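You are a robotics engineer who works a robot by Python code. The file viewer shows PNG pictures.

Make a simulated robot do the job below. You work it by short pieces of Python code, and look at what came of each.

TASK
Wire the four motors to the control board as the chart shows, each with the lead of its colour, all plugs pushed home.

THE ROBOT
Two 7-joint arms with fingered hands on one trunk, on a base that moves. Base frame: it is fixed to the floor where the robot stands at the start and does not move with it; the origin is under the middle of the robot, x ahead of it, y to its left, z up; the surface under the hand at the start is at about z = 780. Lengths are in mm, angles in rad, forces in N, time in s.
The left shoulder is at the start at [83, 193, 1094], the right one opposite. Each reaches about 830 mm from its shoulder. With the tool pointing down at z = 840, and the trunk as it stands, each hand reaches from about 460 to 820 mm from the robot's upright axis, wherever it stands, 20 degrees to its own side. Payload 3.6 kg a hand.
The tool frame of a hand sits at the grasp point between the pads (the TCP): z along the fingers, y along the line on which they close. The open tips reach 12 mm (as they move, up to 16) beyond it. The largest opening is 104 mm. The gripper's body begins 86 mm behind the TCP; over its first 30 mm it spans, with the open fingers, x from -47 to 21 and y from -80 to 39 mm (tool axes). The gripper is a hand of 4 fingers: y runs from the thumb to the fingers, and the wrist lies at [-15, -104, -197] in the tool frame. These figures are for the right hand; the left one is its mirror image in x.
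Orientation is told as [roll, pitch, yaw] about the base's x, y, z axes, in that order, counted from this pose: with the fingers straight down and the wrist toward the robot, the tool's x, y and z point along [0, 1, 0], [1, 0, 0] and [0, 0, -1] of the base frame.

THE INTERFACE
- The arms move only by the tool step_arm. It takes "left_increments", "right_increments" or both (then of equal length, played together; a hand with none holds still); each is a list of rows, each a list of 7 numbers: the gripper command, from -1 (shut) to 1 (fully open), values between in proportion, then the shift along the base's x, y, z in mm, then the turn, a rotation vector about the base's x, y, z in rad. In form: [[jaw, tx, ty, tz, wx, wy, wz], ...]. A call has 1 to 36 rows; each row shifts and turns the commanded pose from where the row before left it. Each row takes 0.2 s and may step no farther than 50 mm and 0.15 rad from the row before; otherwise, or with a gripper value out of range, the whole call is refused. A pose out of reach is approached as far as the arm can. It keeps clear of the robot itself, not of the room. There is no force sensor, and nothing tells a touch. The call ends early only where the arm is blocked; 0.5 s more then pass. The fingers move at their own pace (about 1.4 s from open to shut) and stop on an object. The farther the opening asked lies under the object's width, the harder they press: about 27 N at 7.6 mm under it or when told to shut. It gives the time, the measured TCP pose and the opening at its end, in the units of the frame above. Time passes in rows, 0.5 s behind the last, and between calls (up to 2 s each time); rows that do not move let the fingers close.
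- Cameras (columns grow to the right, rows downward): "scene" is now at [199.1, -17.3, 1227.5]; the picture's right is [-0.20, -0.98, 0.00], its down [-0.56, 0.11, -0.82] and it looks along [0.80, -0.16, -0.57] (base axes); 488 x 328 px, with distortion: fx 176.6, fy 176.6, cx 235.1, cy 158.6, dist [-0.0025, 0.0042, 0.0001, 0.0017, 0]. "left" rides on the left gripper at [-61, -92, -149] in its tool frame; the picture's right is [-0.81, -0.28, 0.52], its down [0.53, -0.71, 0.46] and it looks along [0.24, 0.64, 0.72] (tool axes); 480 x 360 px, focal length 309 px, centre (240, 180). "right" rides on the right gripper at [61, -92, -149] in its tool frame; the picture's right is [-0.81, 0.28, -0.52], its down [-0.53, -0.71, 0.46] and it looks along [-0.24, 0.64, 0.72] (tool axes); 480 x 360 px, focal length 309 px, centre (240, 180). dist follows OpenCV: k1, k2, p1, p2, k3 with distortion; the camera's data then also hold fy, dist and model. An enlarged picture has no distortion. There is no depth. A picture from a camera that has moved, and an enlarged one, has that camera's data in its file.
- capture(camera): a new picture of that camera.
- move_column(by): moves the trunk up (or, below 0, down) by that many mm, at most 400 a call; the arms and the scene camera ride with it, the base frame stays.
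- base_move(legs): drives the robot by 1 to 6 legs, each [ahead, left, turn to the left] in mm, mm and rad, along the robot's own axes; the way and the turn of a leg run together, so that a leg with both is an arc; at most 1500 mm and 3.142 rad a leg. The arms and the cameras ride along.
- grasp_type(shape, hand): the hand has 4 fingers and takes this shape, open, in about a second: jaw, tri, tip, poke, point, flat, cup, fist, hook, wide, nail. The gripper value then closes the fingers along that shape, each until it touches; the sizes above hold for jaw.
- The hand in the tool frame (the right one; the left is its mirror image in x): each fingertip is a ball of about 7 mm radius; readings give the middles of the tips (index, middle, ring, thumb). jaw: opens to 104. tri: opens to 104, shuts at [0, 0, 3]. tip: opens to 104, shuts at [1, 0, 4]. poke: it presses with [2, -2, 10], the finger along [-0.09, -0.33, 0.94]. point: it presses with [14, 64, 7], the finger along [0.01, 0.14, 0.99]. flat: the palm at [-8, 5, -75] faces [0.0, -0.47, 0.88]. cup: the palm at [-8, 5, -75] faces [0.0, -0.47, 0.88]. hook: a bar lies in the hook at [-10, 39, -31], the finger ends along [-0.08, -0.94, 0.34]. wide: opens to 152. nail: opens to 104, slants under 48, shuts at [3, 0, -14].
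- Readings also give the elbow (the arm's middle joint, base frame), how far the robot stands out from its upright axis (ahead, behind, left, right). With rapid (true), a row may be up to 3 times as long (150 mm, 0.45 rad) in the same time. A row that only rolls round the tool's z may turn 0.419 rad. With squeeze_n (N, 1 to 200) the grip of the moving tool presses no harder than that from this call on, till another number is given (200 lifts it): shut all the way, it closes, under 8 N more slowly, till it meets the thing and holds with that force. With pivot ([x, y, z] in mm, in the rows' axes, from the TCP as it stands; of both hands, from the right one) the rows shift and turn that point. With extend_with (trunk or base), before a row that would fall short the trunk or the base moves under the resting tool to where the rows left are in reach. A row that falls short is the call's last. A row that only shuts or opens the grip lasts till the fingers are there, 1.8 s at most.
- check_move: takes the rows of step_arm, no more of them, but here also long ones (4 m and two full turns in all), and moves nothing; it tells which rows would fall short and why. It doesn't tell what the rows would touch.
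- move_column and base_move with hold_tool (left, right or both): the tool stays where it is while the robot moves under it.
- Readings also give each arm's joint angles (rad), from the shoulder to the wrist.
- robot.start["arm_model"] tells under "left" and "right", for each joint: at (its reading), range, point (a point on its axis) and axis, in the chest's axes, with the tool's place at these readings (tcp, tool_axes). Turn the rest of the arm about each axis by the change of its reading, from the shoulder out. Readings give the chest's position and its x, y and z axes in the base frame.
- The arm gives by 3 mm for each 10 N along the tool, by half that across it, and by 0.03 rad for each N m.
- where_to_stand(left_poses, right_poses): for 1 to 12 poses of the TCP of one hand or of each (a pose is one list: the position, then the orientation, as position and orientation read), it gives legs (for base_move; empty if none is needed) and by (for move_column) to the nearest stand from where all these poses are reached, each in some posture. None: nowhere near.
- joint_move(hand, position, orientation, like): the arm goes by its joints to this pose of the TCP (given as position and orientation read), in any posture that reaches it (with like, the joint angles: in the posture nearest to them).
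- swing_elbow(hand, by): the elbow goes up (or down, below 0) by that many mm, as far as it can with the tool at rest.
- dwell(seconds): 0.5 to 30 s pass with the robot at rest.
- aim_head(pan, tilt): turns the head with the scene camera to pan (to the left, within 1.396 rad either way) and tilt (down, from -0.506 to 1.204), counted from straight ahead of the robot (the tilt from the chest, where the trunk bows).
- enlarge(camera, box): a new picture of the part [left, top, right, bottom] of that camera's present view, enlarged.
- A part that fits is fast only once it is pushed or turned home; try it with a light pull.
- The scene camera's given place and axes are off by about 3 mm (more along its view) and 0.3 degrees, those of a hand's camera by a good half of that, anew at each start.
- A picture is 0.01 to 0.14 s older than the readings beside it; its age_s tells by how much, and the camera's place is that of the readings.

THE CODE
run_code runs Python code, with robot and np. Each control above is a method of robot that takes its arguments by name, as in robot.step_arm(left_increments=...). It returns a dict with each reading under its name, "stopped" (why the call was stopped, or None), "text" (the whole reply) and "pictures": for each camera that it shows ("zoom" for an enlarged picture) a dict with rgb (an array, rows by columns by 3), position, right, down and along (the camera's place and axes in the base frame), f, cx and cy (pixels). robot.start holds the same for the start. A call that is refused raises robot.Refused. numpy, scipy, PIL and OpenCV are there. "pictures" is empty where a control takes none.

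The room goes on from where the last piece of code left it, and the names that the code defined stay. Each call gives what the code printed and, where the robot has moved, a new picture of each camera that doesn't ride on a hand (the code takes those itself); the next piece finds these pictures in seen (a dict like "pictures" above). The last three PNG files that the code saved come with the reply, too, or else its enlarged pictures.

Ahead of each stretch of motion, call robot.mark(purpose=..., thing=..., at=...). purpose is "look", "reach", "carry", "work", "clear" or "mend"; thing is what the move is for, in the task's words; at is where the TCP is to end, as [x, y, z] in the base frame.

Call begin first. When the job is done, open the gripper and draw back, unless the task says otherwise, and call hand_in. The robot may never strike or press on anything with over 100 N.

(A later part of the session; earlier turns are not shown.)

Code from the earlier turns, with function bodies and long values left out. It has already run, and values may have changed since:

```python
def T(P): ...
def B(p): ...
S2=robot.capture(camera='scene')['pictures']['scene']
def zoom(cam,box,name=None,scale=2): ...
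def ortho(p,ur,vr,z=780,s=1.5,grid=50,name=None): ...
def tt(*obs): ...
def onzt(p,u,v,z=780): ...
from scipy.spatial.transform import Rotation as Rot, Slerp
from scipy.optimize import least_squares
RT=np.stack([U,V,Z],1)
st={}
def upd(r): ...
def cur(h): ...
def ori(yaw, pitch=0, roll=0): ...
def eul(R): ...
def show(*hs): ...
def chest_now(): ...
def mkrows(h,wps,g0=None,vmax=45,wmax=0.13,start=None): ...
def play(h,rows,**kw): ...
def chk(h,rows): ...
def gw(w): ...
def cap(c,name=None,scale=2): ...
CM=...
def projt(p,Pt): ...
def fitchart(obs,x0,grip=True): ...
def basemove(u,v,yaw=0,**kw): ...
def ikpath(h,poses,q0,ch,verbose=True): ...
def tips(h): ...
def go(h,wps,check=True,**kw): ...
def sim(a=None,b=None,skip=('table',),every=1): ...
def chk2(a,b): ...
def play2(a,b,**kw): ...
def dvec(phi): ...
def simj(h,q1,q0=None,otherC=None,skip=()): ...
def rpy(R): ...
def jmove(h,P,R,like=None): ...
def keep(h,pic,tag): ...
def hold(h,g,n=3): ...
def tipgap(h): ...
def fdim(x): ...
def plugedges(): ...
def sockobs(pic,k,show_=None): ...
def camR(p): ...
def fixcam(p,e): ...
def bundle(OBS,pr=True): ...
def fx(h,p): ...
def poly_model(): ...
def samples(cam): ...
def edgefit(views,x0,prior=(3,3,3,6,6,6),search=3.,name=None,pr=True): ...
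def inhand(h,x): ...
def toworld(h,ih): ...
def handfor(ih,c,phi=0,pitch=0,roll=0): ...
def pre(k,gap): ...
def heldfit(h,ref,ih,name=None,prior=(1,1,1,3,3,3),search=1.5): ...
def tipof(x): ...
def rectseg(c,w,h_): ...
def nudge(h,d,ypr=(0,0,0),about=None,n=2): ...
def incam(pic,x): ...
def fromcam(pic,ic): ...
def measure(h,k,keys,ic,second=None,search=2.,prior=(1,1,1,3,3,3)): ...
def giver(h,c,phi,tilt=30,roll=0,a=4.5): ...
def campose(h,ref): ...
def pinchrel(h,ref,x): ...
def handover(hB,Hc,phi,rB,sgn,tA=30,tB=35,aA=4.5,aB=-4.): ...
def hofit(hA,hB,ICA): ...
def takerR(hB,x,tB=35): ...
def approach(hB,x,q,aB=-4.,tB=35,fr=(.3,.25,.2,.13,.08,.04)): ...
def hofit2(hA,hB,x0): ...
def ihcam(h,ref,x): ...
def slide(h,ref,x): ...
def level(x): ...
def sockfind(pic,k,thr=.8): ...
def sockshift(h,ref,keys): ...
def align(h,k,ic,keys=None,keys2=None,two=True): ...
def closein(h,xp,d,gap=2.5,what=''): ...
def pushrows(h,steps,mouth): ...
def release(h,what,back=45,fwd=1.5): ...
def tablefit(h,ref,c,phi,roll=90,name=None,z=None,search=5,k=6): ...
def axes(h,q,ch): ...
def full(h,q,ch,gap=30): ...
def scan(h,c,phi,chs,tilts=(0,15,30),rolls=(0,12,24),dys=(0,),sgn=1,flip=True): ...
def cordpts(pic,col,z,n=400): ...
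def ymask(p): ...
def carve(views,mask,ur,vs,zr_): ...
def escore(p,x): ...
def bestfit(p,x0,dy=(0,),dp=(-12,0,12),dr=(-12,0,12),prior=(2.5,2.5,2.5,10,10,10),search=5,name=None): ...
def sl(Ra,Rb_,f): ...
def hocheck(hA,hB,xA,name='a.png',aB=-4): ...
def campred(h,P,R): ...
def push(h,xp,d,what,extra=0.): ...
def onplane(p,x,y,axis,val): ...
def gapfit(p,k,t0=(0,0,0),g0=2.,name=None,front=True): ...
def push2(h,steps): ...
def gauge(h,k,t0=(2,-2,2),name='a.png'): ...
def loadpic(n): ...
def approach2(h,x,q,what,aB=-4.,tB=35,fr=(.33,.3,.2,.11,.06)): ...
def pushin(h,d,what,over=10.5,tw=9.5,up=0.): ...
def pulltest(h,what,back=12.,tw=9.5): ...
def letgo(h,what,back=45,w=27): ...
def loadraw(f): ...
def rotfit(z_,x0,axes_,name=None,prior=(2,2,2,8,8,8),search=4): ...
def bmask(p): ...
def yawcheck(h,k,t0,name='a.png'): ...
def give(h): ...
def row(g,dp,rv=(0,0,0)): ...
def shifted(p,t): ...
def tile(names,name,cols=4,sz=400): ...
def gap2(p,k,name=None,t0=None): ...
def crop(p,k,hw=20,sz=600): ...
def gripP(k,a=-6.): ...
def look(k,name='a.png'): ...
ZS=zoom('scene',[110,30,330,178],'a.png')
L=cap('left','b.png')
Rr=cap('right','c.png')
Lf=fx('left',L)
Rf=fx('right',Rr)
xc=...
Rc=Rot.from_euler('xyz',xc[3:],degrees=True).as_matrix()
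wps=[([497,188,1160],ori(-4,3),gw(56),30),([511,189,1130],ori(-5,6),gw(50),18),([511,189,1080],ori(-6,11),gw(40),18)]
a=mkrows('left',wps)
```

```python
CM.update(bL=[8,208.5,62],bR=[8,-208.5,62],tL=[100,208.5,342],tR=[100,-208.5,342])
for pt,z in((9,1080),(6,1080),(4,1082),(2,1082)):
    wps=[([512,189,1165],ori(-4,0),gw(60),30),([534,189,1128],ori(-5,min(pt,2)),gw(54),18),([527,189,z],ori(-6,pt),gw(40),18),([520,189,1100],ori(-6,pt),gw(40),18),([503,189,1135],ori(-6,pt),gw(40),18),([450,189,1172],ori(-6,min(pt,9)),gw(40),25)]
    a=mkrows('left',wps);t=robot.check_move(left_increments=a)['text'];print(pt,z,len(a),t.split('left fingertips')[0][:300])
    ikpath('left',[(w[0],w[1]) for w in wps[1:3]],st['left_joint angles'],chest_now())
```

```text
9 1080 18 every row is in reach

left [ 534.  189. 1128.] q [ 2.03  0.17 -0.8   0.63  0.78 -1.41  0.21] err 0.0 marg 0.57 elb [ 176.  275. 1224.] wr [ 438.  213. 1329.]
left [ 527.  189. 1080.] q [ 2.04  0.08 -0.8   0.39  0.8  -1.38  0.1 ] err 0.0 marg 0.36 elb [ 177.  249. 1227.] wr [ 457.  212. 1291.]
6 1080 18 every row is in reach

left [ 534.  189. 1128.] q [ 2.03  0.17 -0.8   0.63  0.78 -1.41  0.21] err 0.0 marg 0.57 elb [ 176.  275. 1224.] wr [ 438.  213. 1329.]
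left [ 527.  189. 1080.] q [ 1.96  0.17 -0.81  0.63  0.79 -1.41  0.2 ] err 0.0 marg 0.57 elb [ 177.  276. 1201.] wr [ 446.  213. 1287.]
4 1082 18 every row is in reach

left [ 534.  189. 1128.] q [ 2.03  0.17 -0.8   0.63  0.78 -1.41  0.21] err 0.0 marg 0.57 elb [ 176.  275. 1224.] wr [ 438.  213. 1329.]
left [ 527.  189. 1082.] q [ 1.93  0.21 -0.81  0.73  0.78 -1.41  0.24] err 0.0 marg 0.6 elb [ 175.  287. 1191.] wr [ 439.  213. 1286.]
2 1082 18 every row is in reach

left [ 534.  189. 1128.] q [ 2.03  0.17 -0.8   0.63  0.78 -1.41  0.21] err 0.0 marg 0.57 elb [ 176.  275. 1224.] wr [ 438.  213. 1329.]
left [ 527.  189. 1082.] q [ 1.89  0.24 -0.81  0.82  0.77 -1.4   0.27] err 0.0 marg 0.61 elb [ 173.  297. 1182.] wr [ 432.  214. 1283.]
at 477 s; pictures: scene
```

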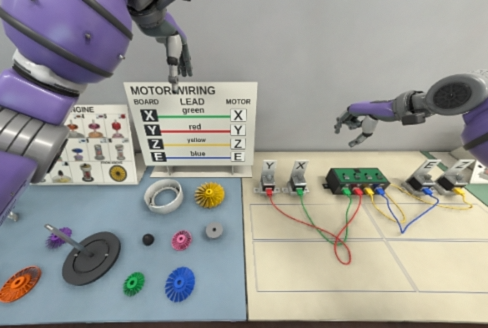

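```python
PC=np.array([528,189,1080.]);RC=ori(-6.5,8)
robot.mark(purpose='reach',thing='wiring chart (to put it back)',at=list(B(PC)))
go('left',[([512,189,1165],ori(-4,0),gw(60),30),([535,189,1128],ori(-5.5,3),gw(52),18),(PC,RC,gw(38),16)]);show('left');print(np.round(tips('left'),1))
L=cap('left','a.png');ZS=zoom('scene',[110,30,330,178],'b.png')
```

```text
left p [ 525.21  189.34 1082.1 ] ypr [-6.36  8.14  0.  ] w 38.6 q [2.011, 0.112, -0.778, 0.471, 0.771, -1.395, 0.119] elb [ 174.19  257.24 1217.2 ]
base [-198.26   51.05] 0.0 chest [-154.25   52.49 1207.5 ] pitch 0.402 stopped None t 479.6
[[ 550.1  181.1 1074.8]
 [ 551.9  197.3 1073.5]
 [ 555.2  214.3 1078.5]
 [ 499.4  192.2 1083.1]]
at 480 s; pictures: scene, a.png, b.png
```

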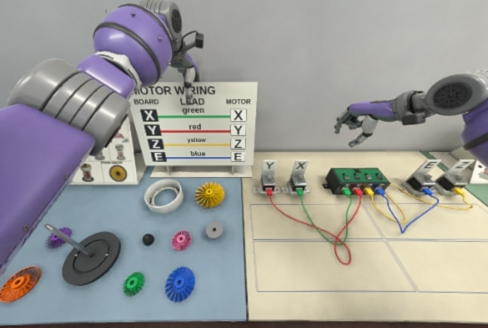

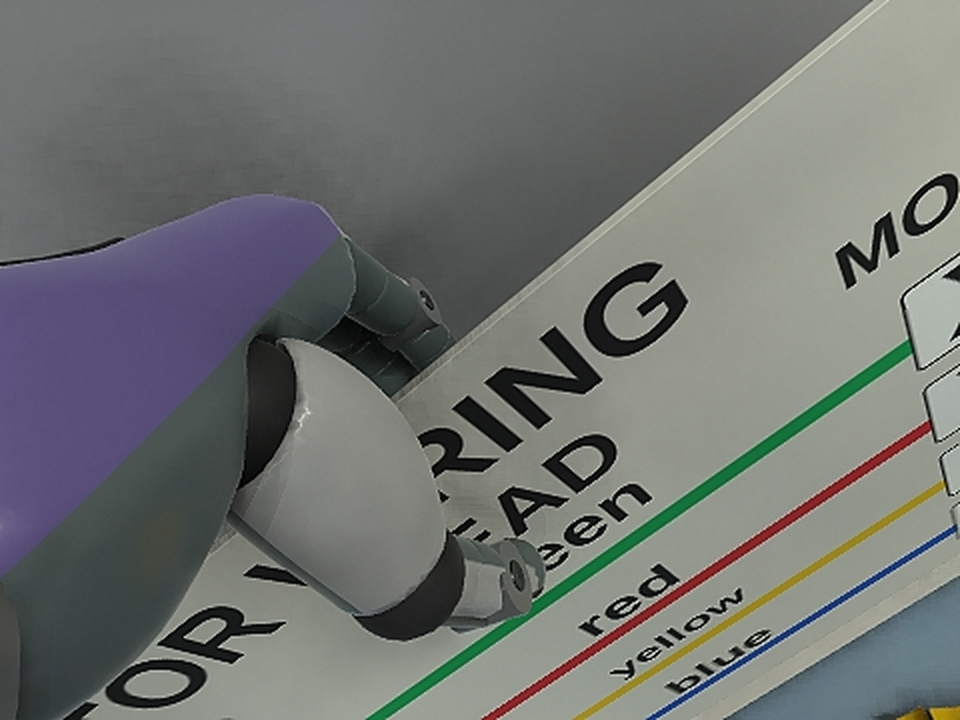

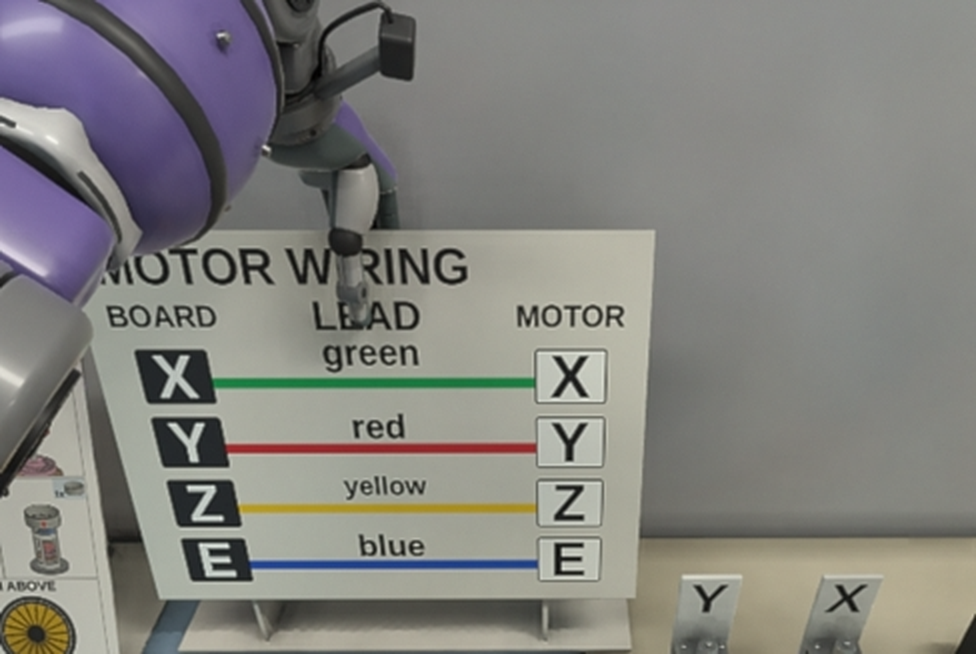

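```python
play('left',[[-1.,*map(float,RT@[1.5,0,0]),0,0,0],[-1.,0,0,0,0,0,0],[-1.,0,0,0,0,0,0],[-1.,0,0,0,0,0,0],[-1.,0,0,0,0,0,0]]);show('left');print(st['left_fingertips'])
robot.mark(purpose='carry',thing='wiring chart (back to its place)',at=list(B([150,-490,1080])))
p,R=cur('left')
go('left',[(p+[-4,0,8],None,-1,5),(p+[-12,0,35],None,-1,12)]);show('left')
ZS=zoom('scene',[110,50,310,184],'a.png');Rr=cap('right','b.png');print(st['left_fingertips'])
```

```text
left p [ 528.16  189.14 1081.6 ] ypr [-6.36  8.14  0.  ] w 11.8 q [2.026, 0.094, -0.777, 0.426, 0.771, -1.377, 0.103] elb [ 177.15  252.87 1224.3 ]
base [-198.26   51.05] 0.0 chest [-154.61   52.55 1207.5 ] pitch 0.402 stopped None t 481.0
[[-5.8, 6.4, 3.4], [10.4, 12.5, 3.6], [27.9, 9.0, -0.2], [0.3, -17.9, 2.4]]
left p [ 516.55  188.84 1114.5 ] ypr [-6.36  8.02  0.  ] w 0.1 q [2.042, 0.134, -0.764, 0.55, 0.771, -1.482, 0.15] elb [ 174.25  263.19 1227.9 ]
base [-198.26   51.05] 0.0 chest [-154.03   52.48 1207.5 ] pitch 0.402 stopped None t 482.9
[[-5.8, 0.2, 2.9], [12.0, 0.1, 2.4], [28.1, -2.4, 0.3], [-0.3, -12.0, 2.5]]
at 483 s; pictures: scene, a.png, b.png
```

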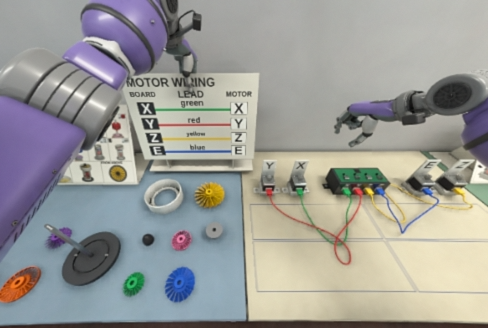

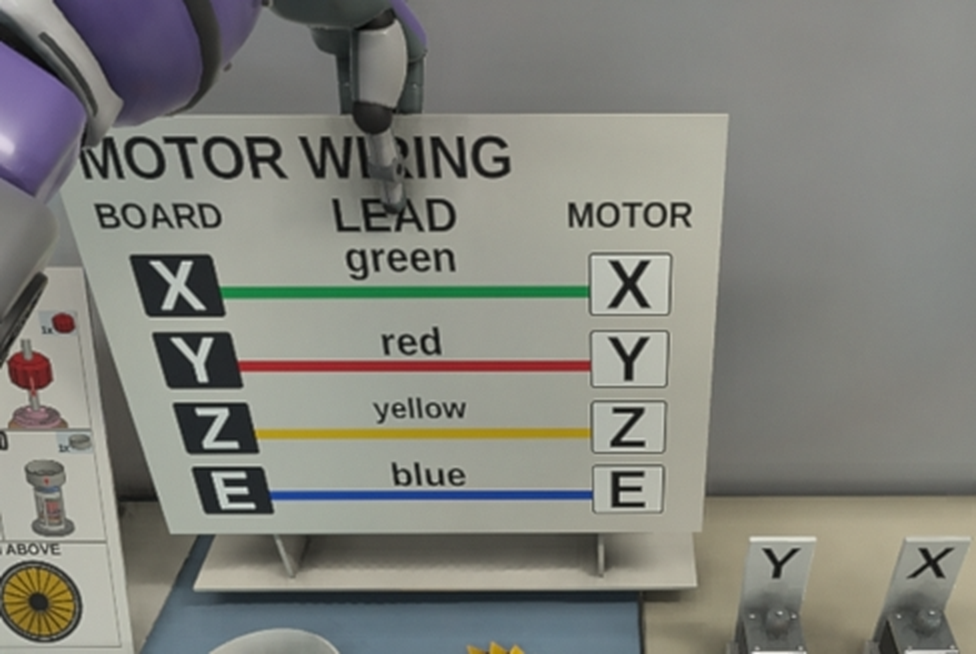

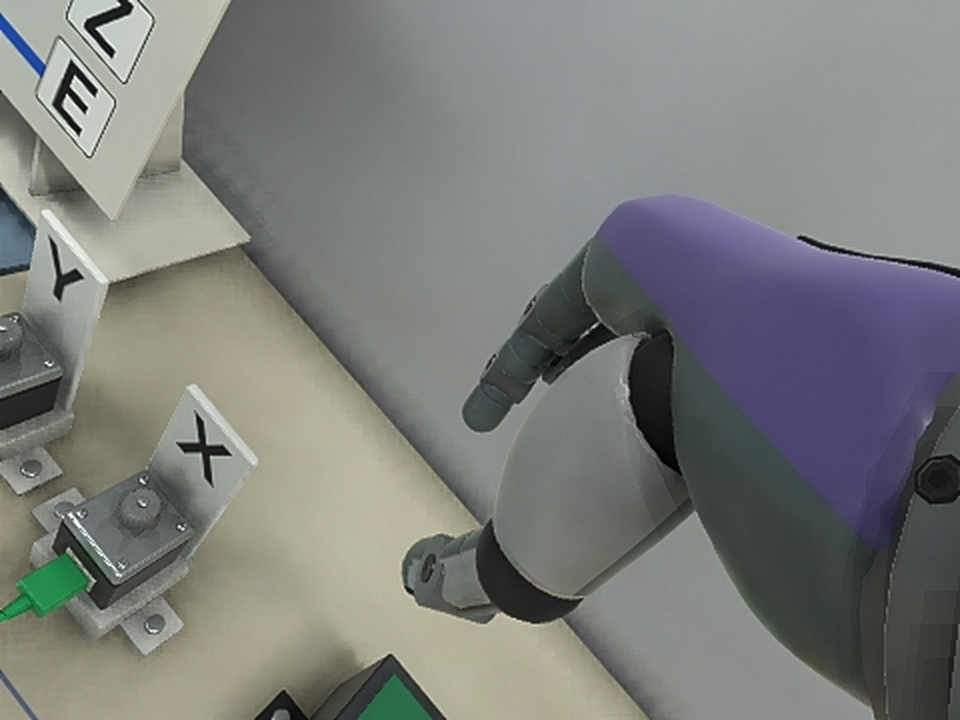

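```python
Rf=fx('right',Rr)
def fitchart2(obs,x0,grip=True):
    def pts(x):
        R=Rot.from_euler('xyz',x[3:],degrees=True).as_matrix(); return {k:x[:3]+R@np.array(v,float) for k,v in CM.items()},R
    def f(x):
        d,R=pts(x);e=[]
        for p,k,u,v in obs: e+=list((projt(p,d[k])-[u/2-.25,v/2-.25])*np.linalg.norm(B(d[k])-p['position'])/p['f'])
        if grip:
            p,Rh=cur('left');g=R.T@(p+Rh@[0,-6,2.6]-x[:3]); e+=[(g[0]-(8+(g[2]-62)*92/280)-1)*.7,(g[2]-299)*.3]
        return e
    s=least_squares(f,x0);d,R=pts(s.x);print('pose',s.x,'res',s.fun.round(1))
    for k in('fFL','fFR','fBL','fBR'):print(k,d[k],end=' ')
    print();return s.x
xc=fitchart2([(ZS,'bL',170,532),(ZS,'bR',701,531),(ZS,'tR',728,114),(ZS,'fFR',696,585),(ZS,'fFL',195,587),(Rf,'fBR',249,239),(Rf,'bR',115,219)],[440,190,815,0,0,0])
wps=[([498,190,1140],ori(-6.4,8),-1,16),([465,191,1168],ori(-6.4,8),-1,20),([435,191,1178],ori(-6.4,8),-1,16)]
a=mkrows('left',wps);sim(a,None);chk('left',a)
```

```text
pose [459.23 186.72 803.97  -0.28  -6.61  -0.21] res [-2.7  0.2  0.1 -1.1 -2.  -2.1 -0.2 -0.8 -1.7 -0.5  5.5  1.5 -4.1  6.1 -0.9  0.6]
fFL [459.88 394.72 804.94] fFR [458.12 -21.27 806.97] fBL [589.02 394.25 819.9 ] fBR [587.26 -21.74 821.93] 
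sim 7 {'pair': (390.7, (27, 6), 0), 'left': (-7.0, 'chart', 0, 0), 'right': (118.3, 'plateX', 0, 0)} ikerr {'left': np.float64(0.0), 'right': 0}
    left [ 1.96  0.33 -0.7   1.17  0.84 -1.85  0.4 ] elb [ 167.  326. 1204.]
    right [ 1.43  1.15 -0.78  1.67  1.39 -1.01 -0.04] elb [  -4. -417. 1135.]
every row is in reach
left fingertips at the last pose, as now bent (base frame): [[1111.0, 237.0, 1177.0], [1120.0, 251.0, 1178.0], [1127.0, 267.0, 1180.0], [1104.0, 248.0, 1179.0]]
at 483 s; pictures: scene
```

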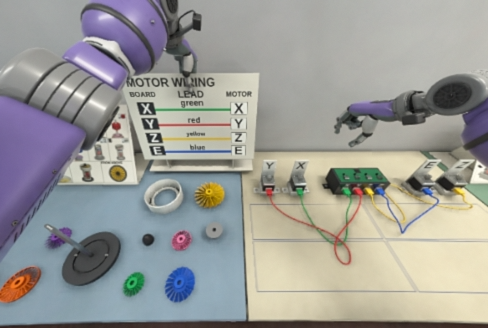

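```python
sc=cap('scene');print('pole foot',onzt(sc,89,262,790))
play('left',a)
ZS=zoom('scene',[90,30,310,178],'a.png');cap('right','b.png');show()
```

```text
pole foot [130.43 449.   790.  ]
left p [ 435.83  191.68 1180.6 ] ypr [-6.3   7.91  0.11] w 0.1 q [1.99, 0.344, -0.74, 1.166, 0.876, -1.838, 0.408] elb [ 165.83  329.72 1209.8 ]
right p [ 383.04 -264.76 1029.  ] ypr [ 24.64 -10.26  -0.06] w 38.1 q [1.436, 1.147, -0.773, 1.669, 1.389, -1.021, -0.038] elb [  -4.54 -416.77 1132.2 ]
base [-198.26   51.05] 0.0 chest [-154.32   51.91 1205.4 ] pitch 0.405 stopped None t 484.7
at 485 s; pictures: scene, a.png, b.png
```

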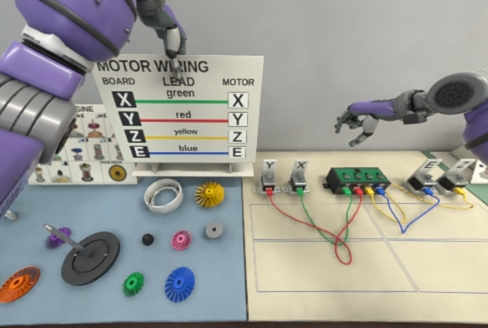

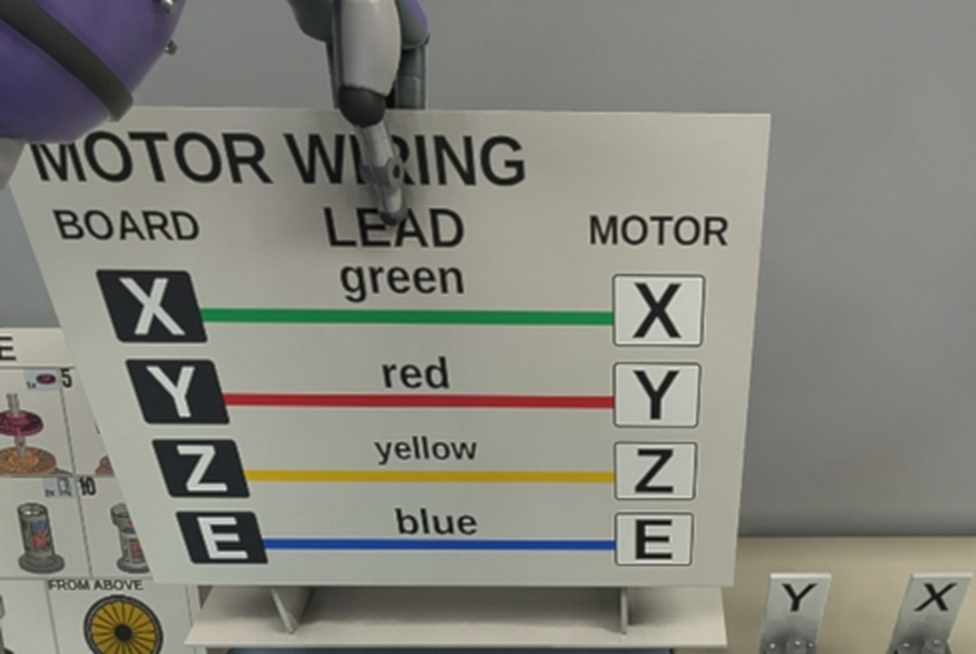

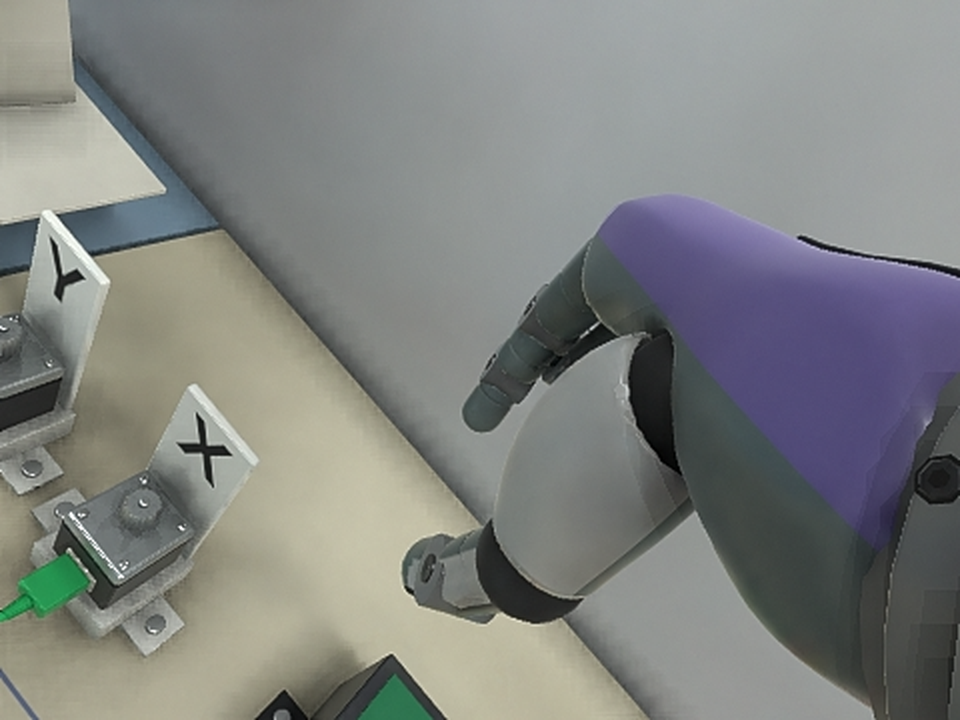

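```python
upd(robot.base_move(legs=[[-175.,0.,0.],[-77.,-695.,0.]]));show();print(st['left_fingertips'])
ZS=zoom('scene',[80,20,340,195],'a.png');Rr=cap('right','b.png');L=cap('left','c.png')
```

```text
left p [ 184.89 -501.98 1181.1 ] ypr [-6.3   7.96  0.06] w 0.1 q [1.991, 0.34, -0.742, 1.159, 0.876, -1.838, 0.407] elb [ -85.76 -366.87 1210.3 ]
right p [ 135.31 -959.93 1029.2 ] ypr [ 24.81 -10.2   -0.11] w 38.1 q [1.436, 1.147, -0.773, 1.67, 1.388, -1.021, -0.038] elb [ -251.78 -1111.83  1131.6 ]
base [-451.57 -644.66] -0.005 chest [-404.29 -644.39 1206.1 ] pitch 0.406 stopped None t 492.6
[[-6.2, -1.3, 2.7], [11.5, -0.5, 1.9], [27.5, -1.2, 0.4], [0.1, -11.9, 1.7]]
at 493 s; pictures: scene, a.png, b.png, c.png
```

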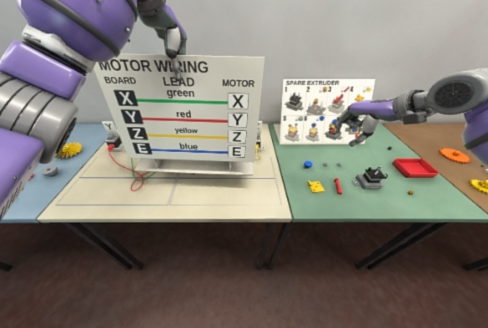

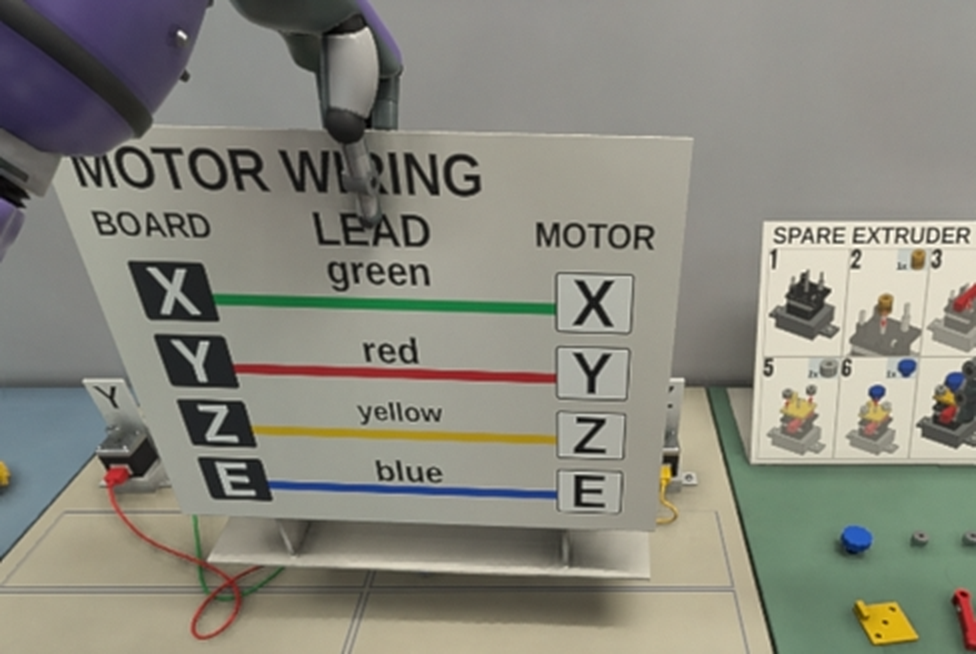

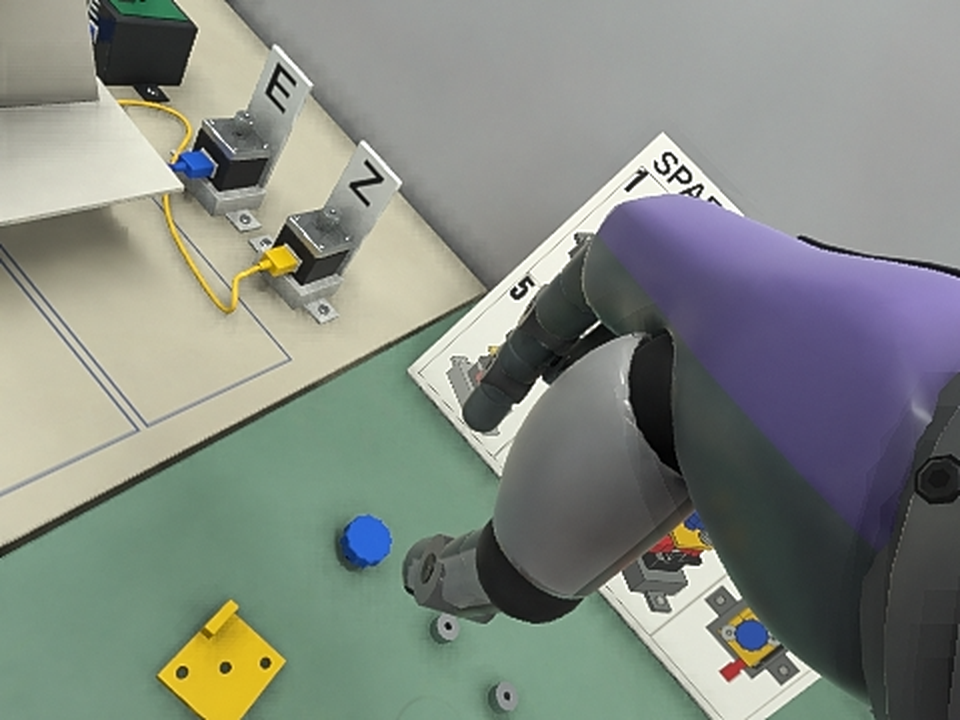

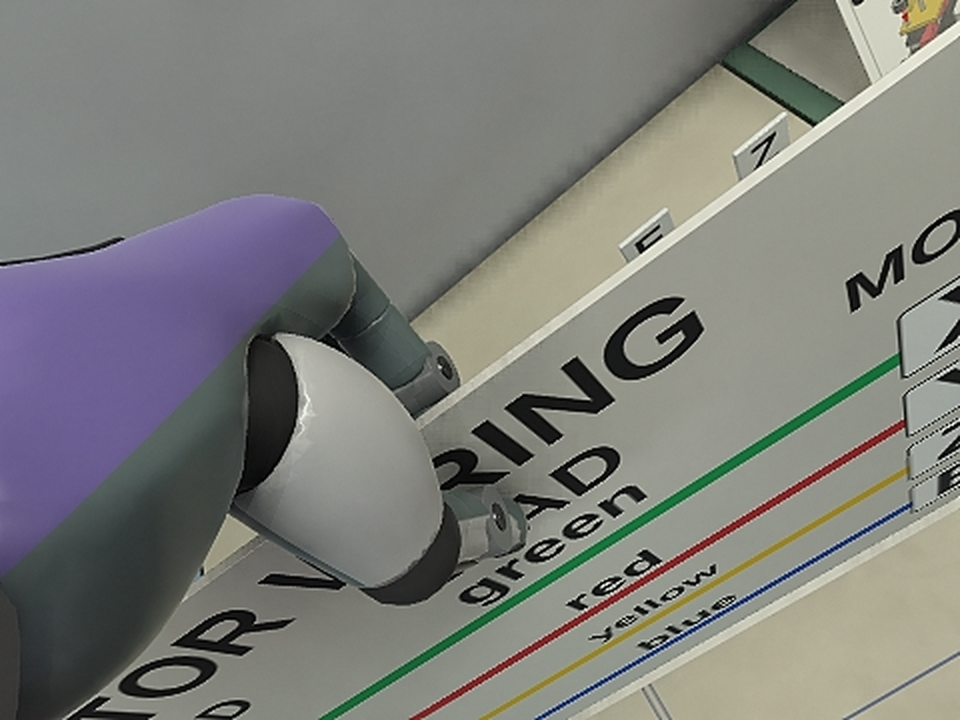

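```python
Rf=fx('right',Rr)
xc=fitchart2([(ZS,'bL',183,514),(ZS,'bR',653,530),(ZS,'tR',693,138),(ZS,'fFR',649,577),(ZS,'fFL',208,560),(Rf,'fBR',183,188)],[127,-502,870,0,-6,0])
print('lines now',onzt(ZS,369/2,588/2),onzt(ZS,734/2,589/2),onzt(Rf,143/2,428/2),onzt(Rf,291/2,359/2))
print('mY plug',onzt(ZS,117/2,476/2,818),'mZ plug',onzt(Rf,281/2,260/2,819),'red loop tip',onzt(ZS,203/2,638/2,783),'right of loop',onzt(ZS,241/2,600/2,790))
ortho(S2,(0,350),(-850,-150),s=1.3,grid=50,name='a.png');ortho(cap('scene'),(0,350),(-850,-150),s=1.3,grid=50,name='b.png');
```

```text
pose [ 140.12 -497.8   865.07    0.35   -9.39   -3.02] res [-2.5 -0.4  1.7  1.4 -1.7 -0.5  0.2  0.2  0.4 -0.6  1.8  1.8  0.7  1.4]
fFL [ 150.54 -290.07  868.3 ] fFR [ 129.05 -705.51  865.79] fBL [ 278.62 -296.83  889.51] fBR [ 257.13 -712.26  886.99] 
lines now [ 190.85 -413.37  780.  ] [ 188.23 -807.93  780.  ] [ 195.63 -804.29  780.  ] [ 324.  -803.2  780. ]
mY plug [336.42 -84.66 818.  ] mZ plug [ 349.61 -736.91  819.  ] red loop tip [ 122.58 -263.77  783.  ] right of loop [ 166.   -287.95  790.  ]
at 493 s; pictures: a.png, b.png
```

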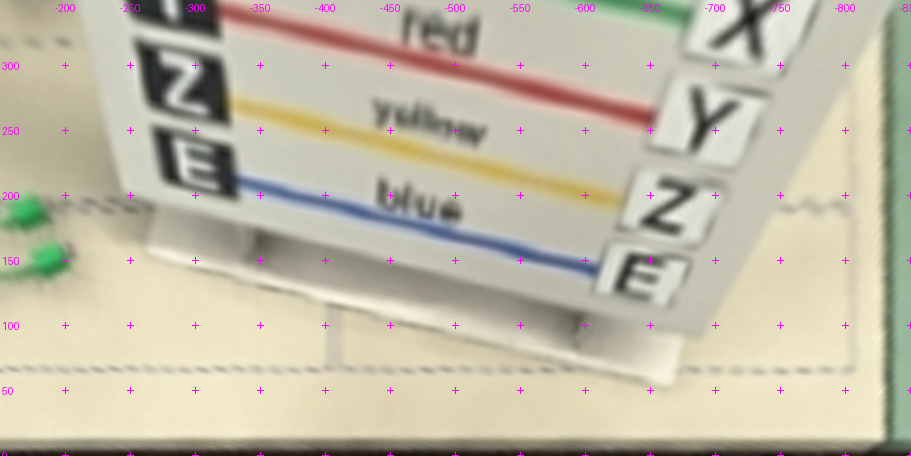

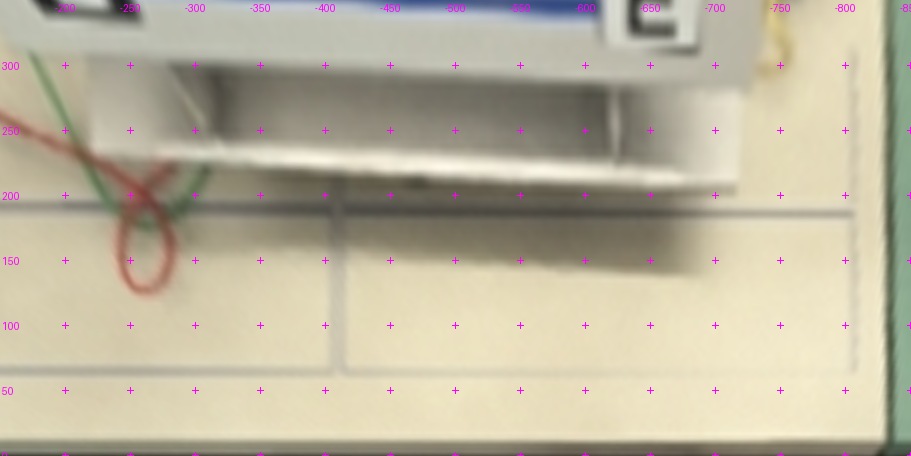

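```python
def chartrel(xc):
    p,R=cur('left');Rc=Rot.from_euler('xyz',xc[3:],degrees=True).as_matrix();return Rc.T@(p-xc[:3]),Rc.T@R
def handchart(rel_,fc,yaw,pitch=0,roll=0):
    Rc=Rot.from_euler('xyz',[roll,pitch,yaw],degrees=True).as_matrix();return np.array(fc,float)+Rc@rel_[0],Rc@rel_[1]
rl_=chartrel(xc);print(rl_[0])
Pa,Ra=handchart(rl_,[70,-502,835],-4,-3);Pb,Rb_=handchart(rl_,[40,-502,792],-5,0);Pc,Rc_=handchart(rl_,[75,-480,780],-9,0)
print(Pa,eul(Ra),Pb,eul(Rb_),Pc,eul(Rc_))
wps=[(Pa,Ra,-1,12),(Pb,Rb_,-1,9)];a=mkrows('left',wps+[(Pc,Rc_,-1,10)]);sim(a,None);t=robot.check_move(left_increments=a)['text'];print(t[:100])
if 'short' not in t:
    robot.mark(purpose='carry',thing='wiring chart (back to its place)',at=list(B(Pc)))
    play('left',mkrows('left',wps));show('left')
    ZS=zoom('scene',[70,55,320,223],'a.png');Rr=cap('right','b.png')
```

```text
[ 95.87   0.04 304.47]
[ 149.61 -507.52 1144.07] [-7.46 14.32 -0.68] [ 135.51 -510.31 1096.47] [-8.52 17.31 -0.87] [ 169.7  -494.96 1084.47] [-12.52  17.31  -0.87]
sim 15 {'pair': (360.4, (27, 27), 10), 'left': (278.4, 'plateE', 4, 14), 'right': (315.8, 'ch2_2', 0, 0)} ikerr {'left': np.float64(0.0), 'right': 0}
    left [ 1.82  0.38 -0.76  1.18  0.94 -1.82  0.31] elb [ -90. -355. 1159.]
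    right [ 1.44  1.15 -0.77  1.67  1.39 -1.02 -0.04] elb [ -253. -1113.  1134.]
every row is in reach
left fingertips at the last pose, as now bent (base frame): [[586.0, -278.0, 1
left p [ 135.34 -511.3  1094.8 ] ypr [-8.54 17.3  -0.86] w 0.1 q [1.874, 0.482, -0.922, 1.389, 1.107, -1.82, 0.574] elb [ -99.32 -328.33 1173.3 ]
base [-451.52 -644.75] -0.005 chest [-404.24 -644.26 1206.4 ] pitch 0.405 stopped None t 495.2
at 495 s; pictures: scene, a.png, b.png
```

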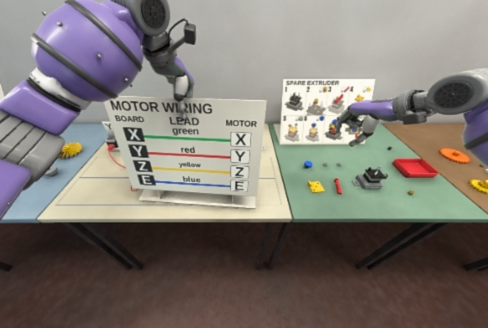

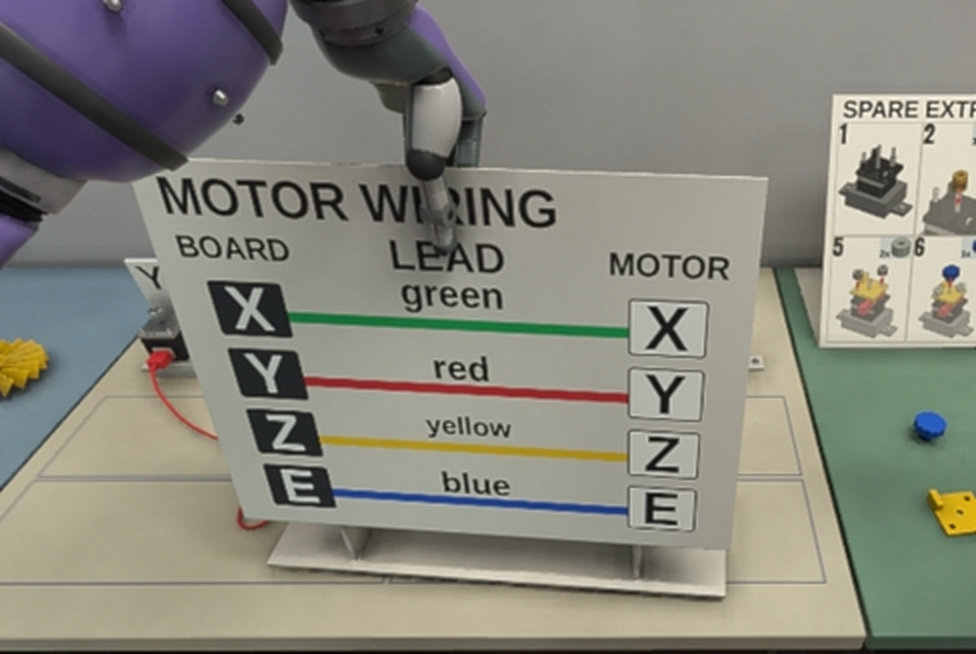

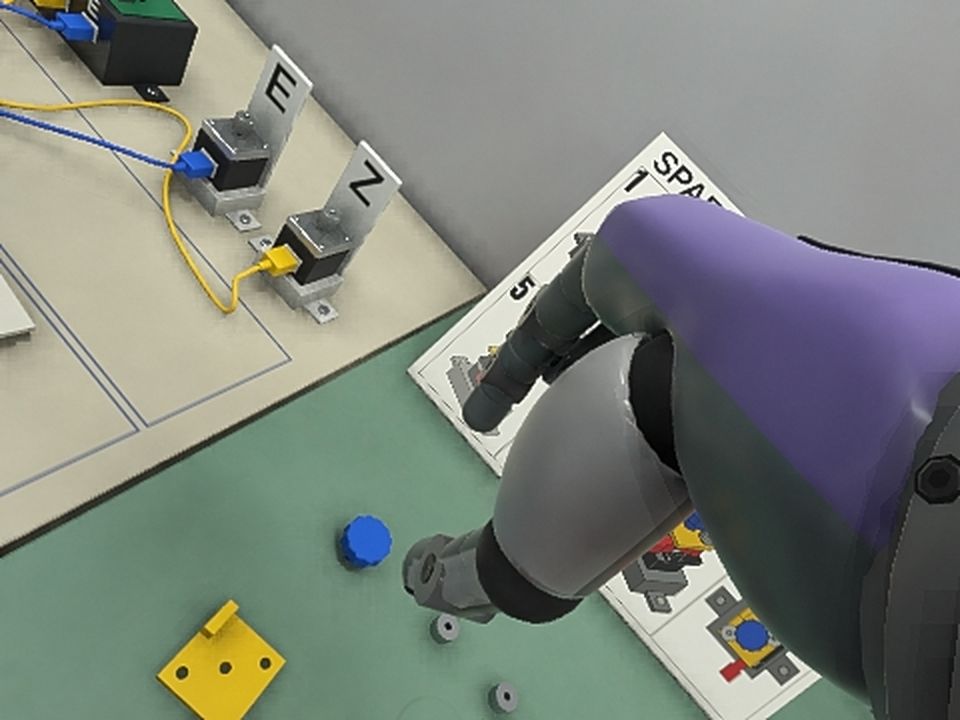

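```python
Rf=fx('right',Rr)
xc=fitchart2([(ZS,'bL',244,517),(ZS,'bR',732,549),(ZS,'tR',767,178),(ZS,'fFR',724,594),(ZS,'fFL',268,563),(Rf,'fBR',35,325)],[40,-502,792,0,0,-5])
Z1=zoom('scene',[130,175,270,225],'a.png',2);Z2=zoom('right',[0,125,80,185],'b.png')
```

```text
pose [  62.75 -506.67  788.14   -0.54   -4.18   -5.12] res [-1.6  0.6 -1.   1.2 -0.9 -1.2  0.9  0.5 -0.1 -1.2  1.8  2.1  0.7  0.4]
fFL [  81.32 -299.49  788.17] fFR [  43.89 -713.78  792.1 ] fBL [ 210.45 -311.06  797.65] fBR [ 173.03 -725.36  801.58]
at 495 s; pictures: a.png, b.png
```

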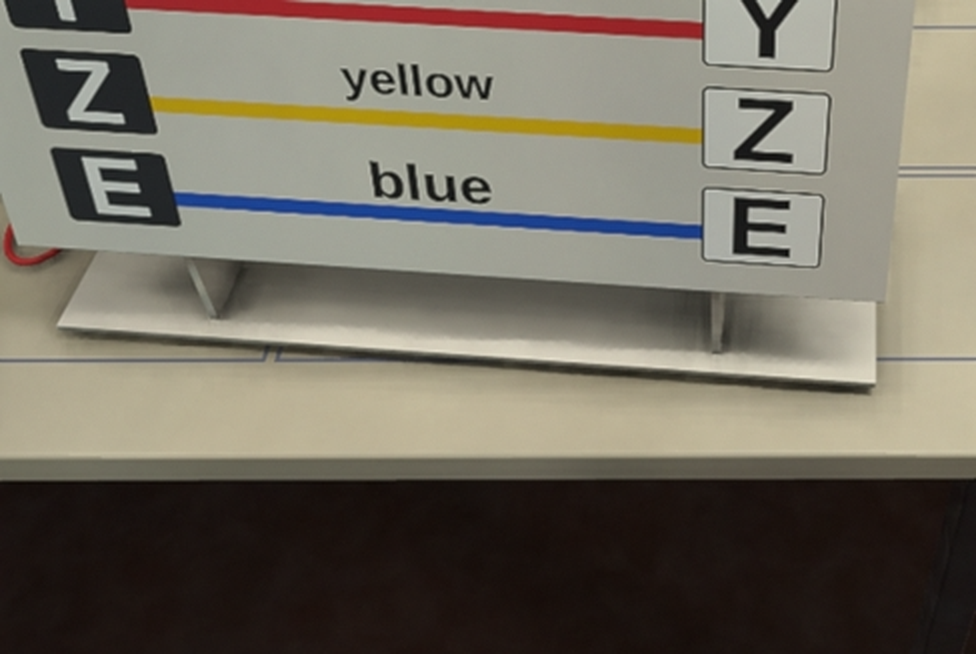

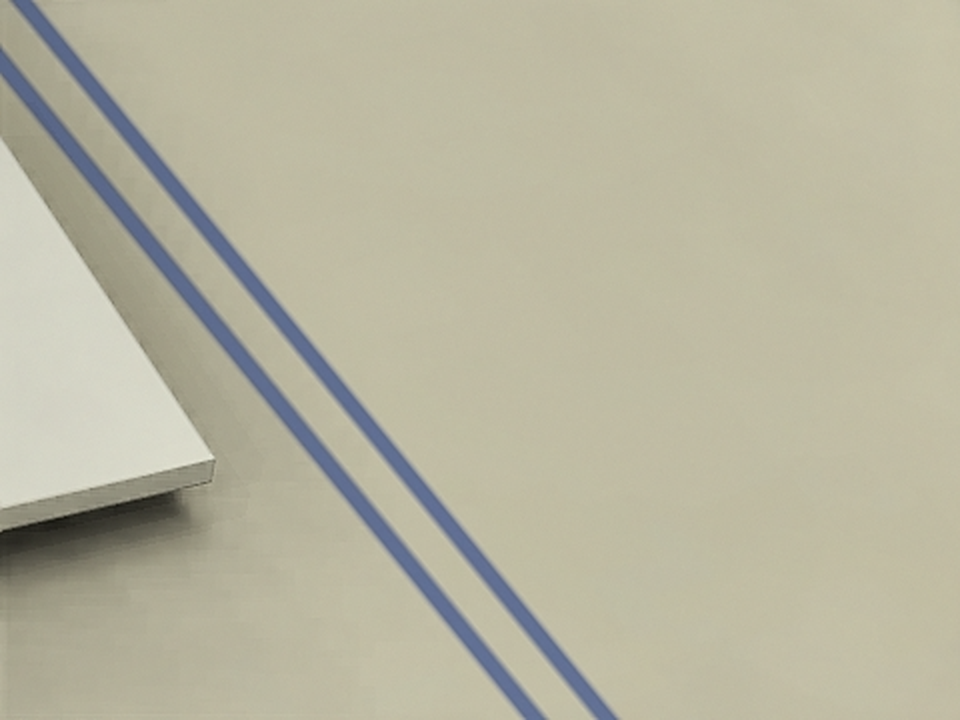

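```python
rl_=chartrel(xc);print(rl_[0])
FC=np.array([77,-479.]);yw=-9.5
P1_,R1_=handchart(rl_,[*FC,786.5],yw,-4.2,-.1);P2_,R2_=handchart(rl_,[*FC,782],yw,-4.2,0);P3_,R3_=handchart(rl_,[*FC,781.6],yw,-2,0);P4_,R4_=handchart(rl_,[*FC,781.6],yw,0,0)
print(P1_,eul(R1_),P2_,P3_,P4_,eul(R4_))
Rh=sl(R2_,R4_,.2)
go('left',[(P1_,R1_,-1,9),(P2_,R2_,-1,2.5),(P3_,Rh,-1,6),(P4_,Rh,-1,6)]);show('left');give('left')
ZS=zoom('scene',[70,55,320,223],'a.png');Rr=cap('right','b.png');Z1=zoom('scene',[110,165,270,215],'c.png',2)
```

```text
[ 94.89  -0.98 300.55]
[ 148.55 -491.43 1093.19] [-12.74  17.31  -0.4 ] [ 148.46 -491.95 1088.69] [ 160.02 -493.89 1085.27] [ 170.42 -495.63 1082.15] [-12.79  21.51  -0.54]
left p [ 170.11 -497.68 1087.7 ] ypr [-12.66  18.11  -0.17] w 0.1 q [1.913, 0.421, -0.941, 1.152, 1.089, -1.747, 0.354] elb [ -93.45 -345.21 1182.  ]
base [-451.48 -644.85] -0.005 chest [-405.29 -644.84 1206.7 ] pitch 0.404 stopped None t 497.7
give [ 0.7  3.1 -4.3]
at 498 s; pictures: scene, a.png, b.png, c.png
```

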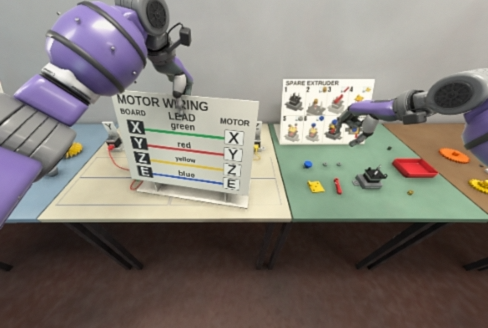

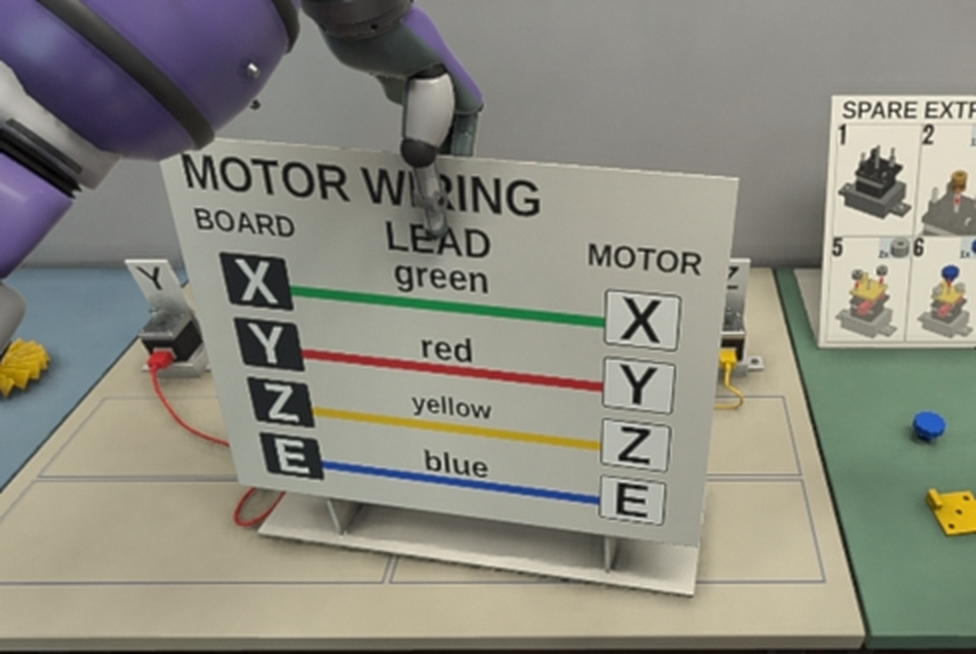

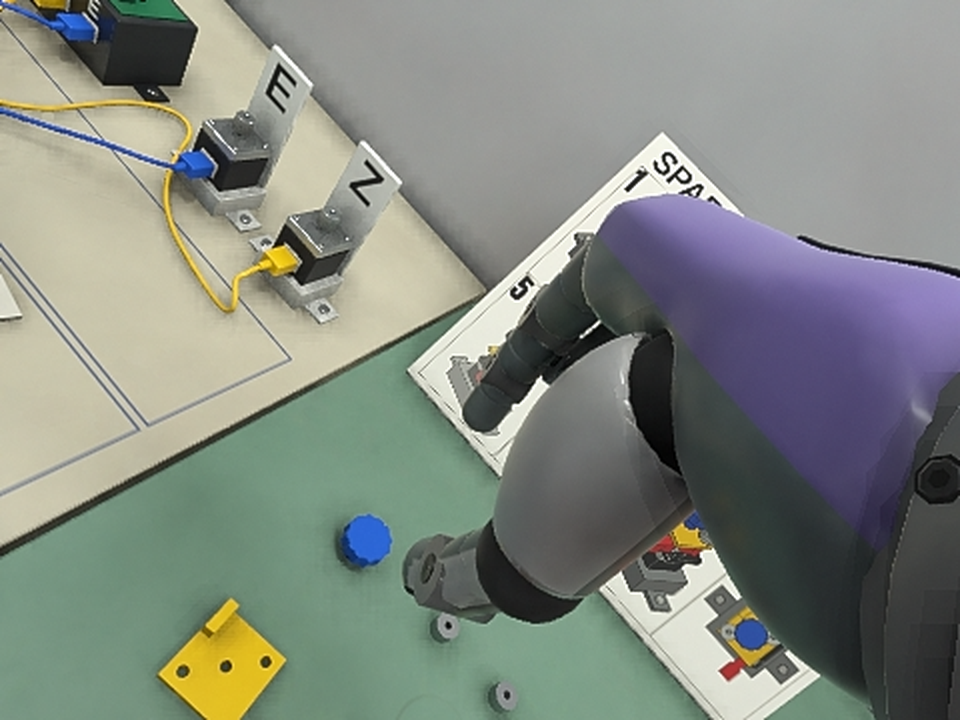

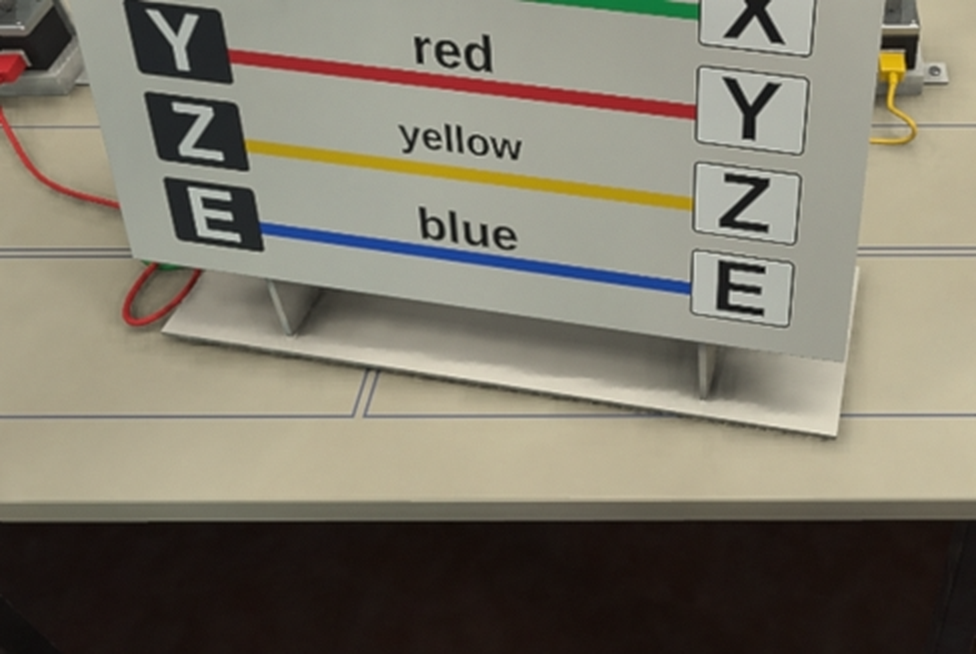

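```python
Rf=fx('right',Rr)
xc=fitchart2([(ZS,'bL',240,484),(ZS,'bR',699,545),(ZS,'tR',739,179),(Z1,'fFR',837,432),(Z1,'fFL',163,331),(Rf,'fBR',22,314)],[77,-479,782,0,0,-9.5])
print(onzt(Z1,163/2,331/2,784),onzt(Z1,837/2,432/2,784),onzt(Rf,22/2,314/2,784))
Z2=zoom('right',[0,125,80,185],'b.png');Z3=zoom('scene',[122,172,164,200],'a.png')
```

```text
pose [  82.79 -481.87  785.67    0.     -1.32   -9.91] res [-1.5 -1.7 -0.8  2.  -2.1 -1.9  0.6  0.6 -0.8  0.4  2.5  3.7  1.5  0.1]
fFL [ 118.55 -276.97  787.68] fFR [  46.95 -686.76  787.67] fBL [ 246.57 -299.33  790.67] fBR [ 174.97 -709.13  790.65] 
[ 121.32 -275.35  784.  ] [  49.58 -686.72  784.  ] [ 178.36 -701.18  784.  ]
at 498 s; pictures: b.png, a.png
```

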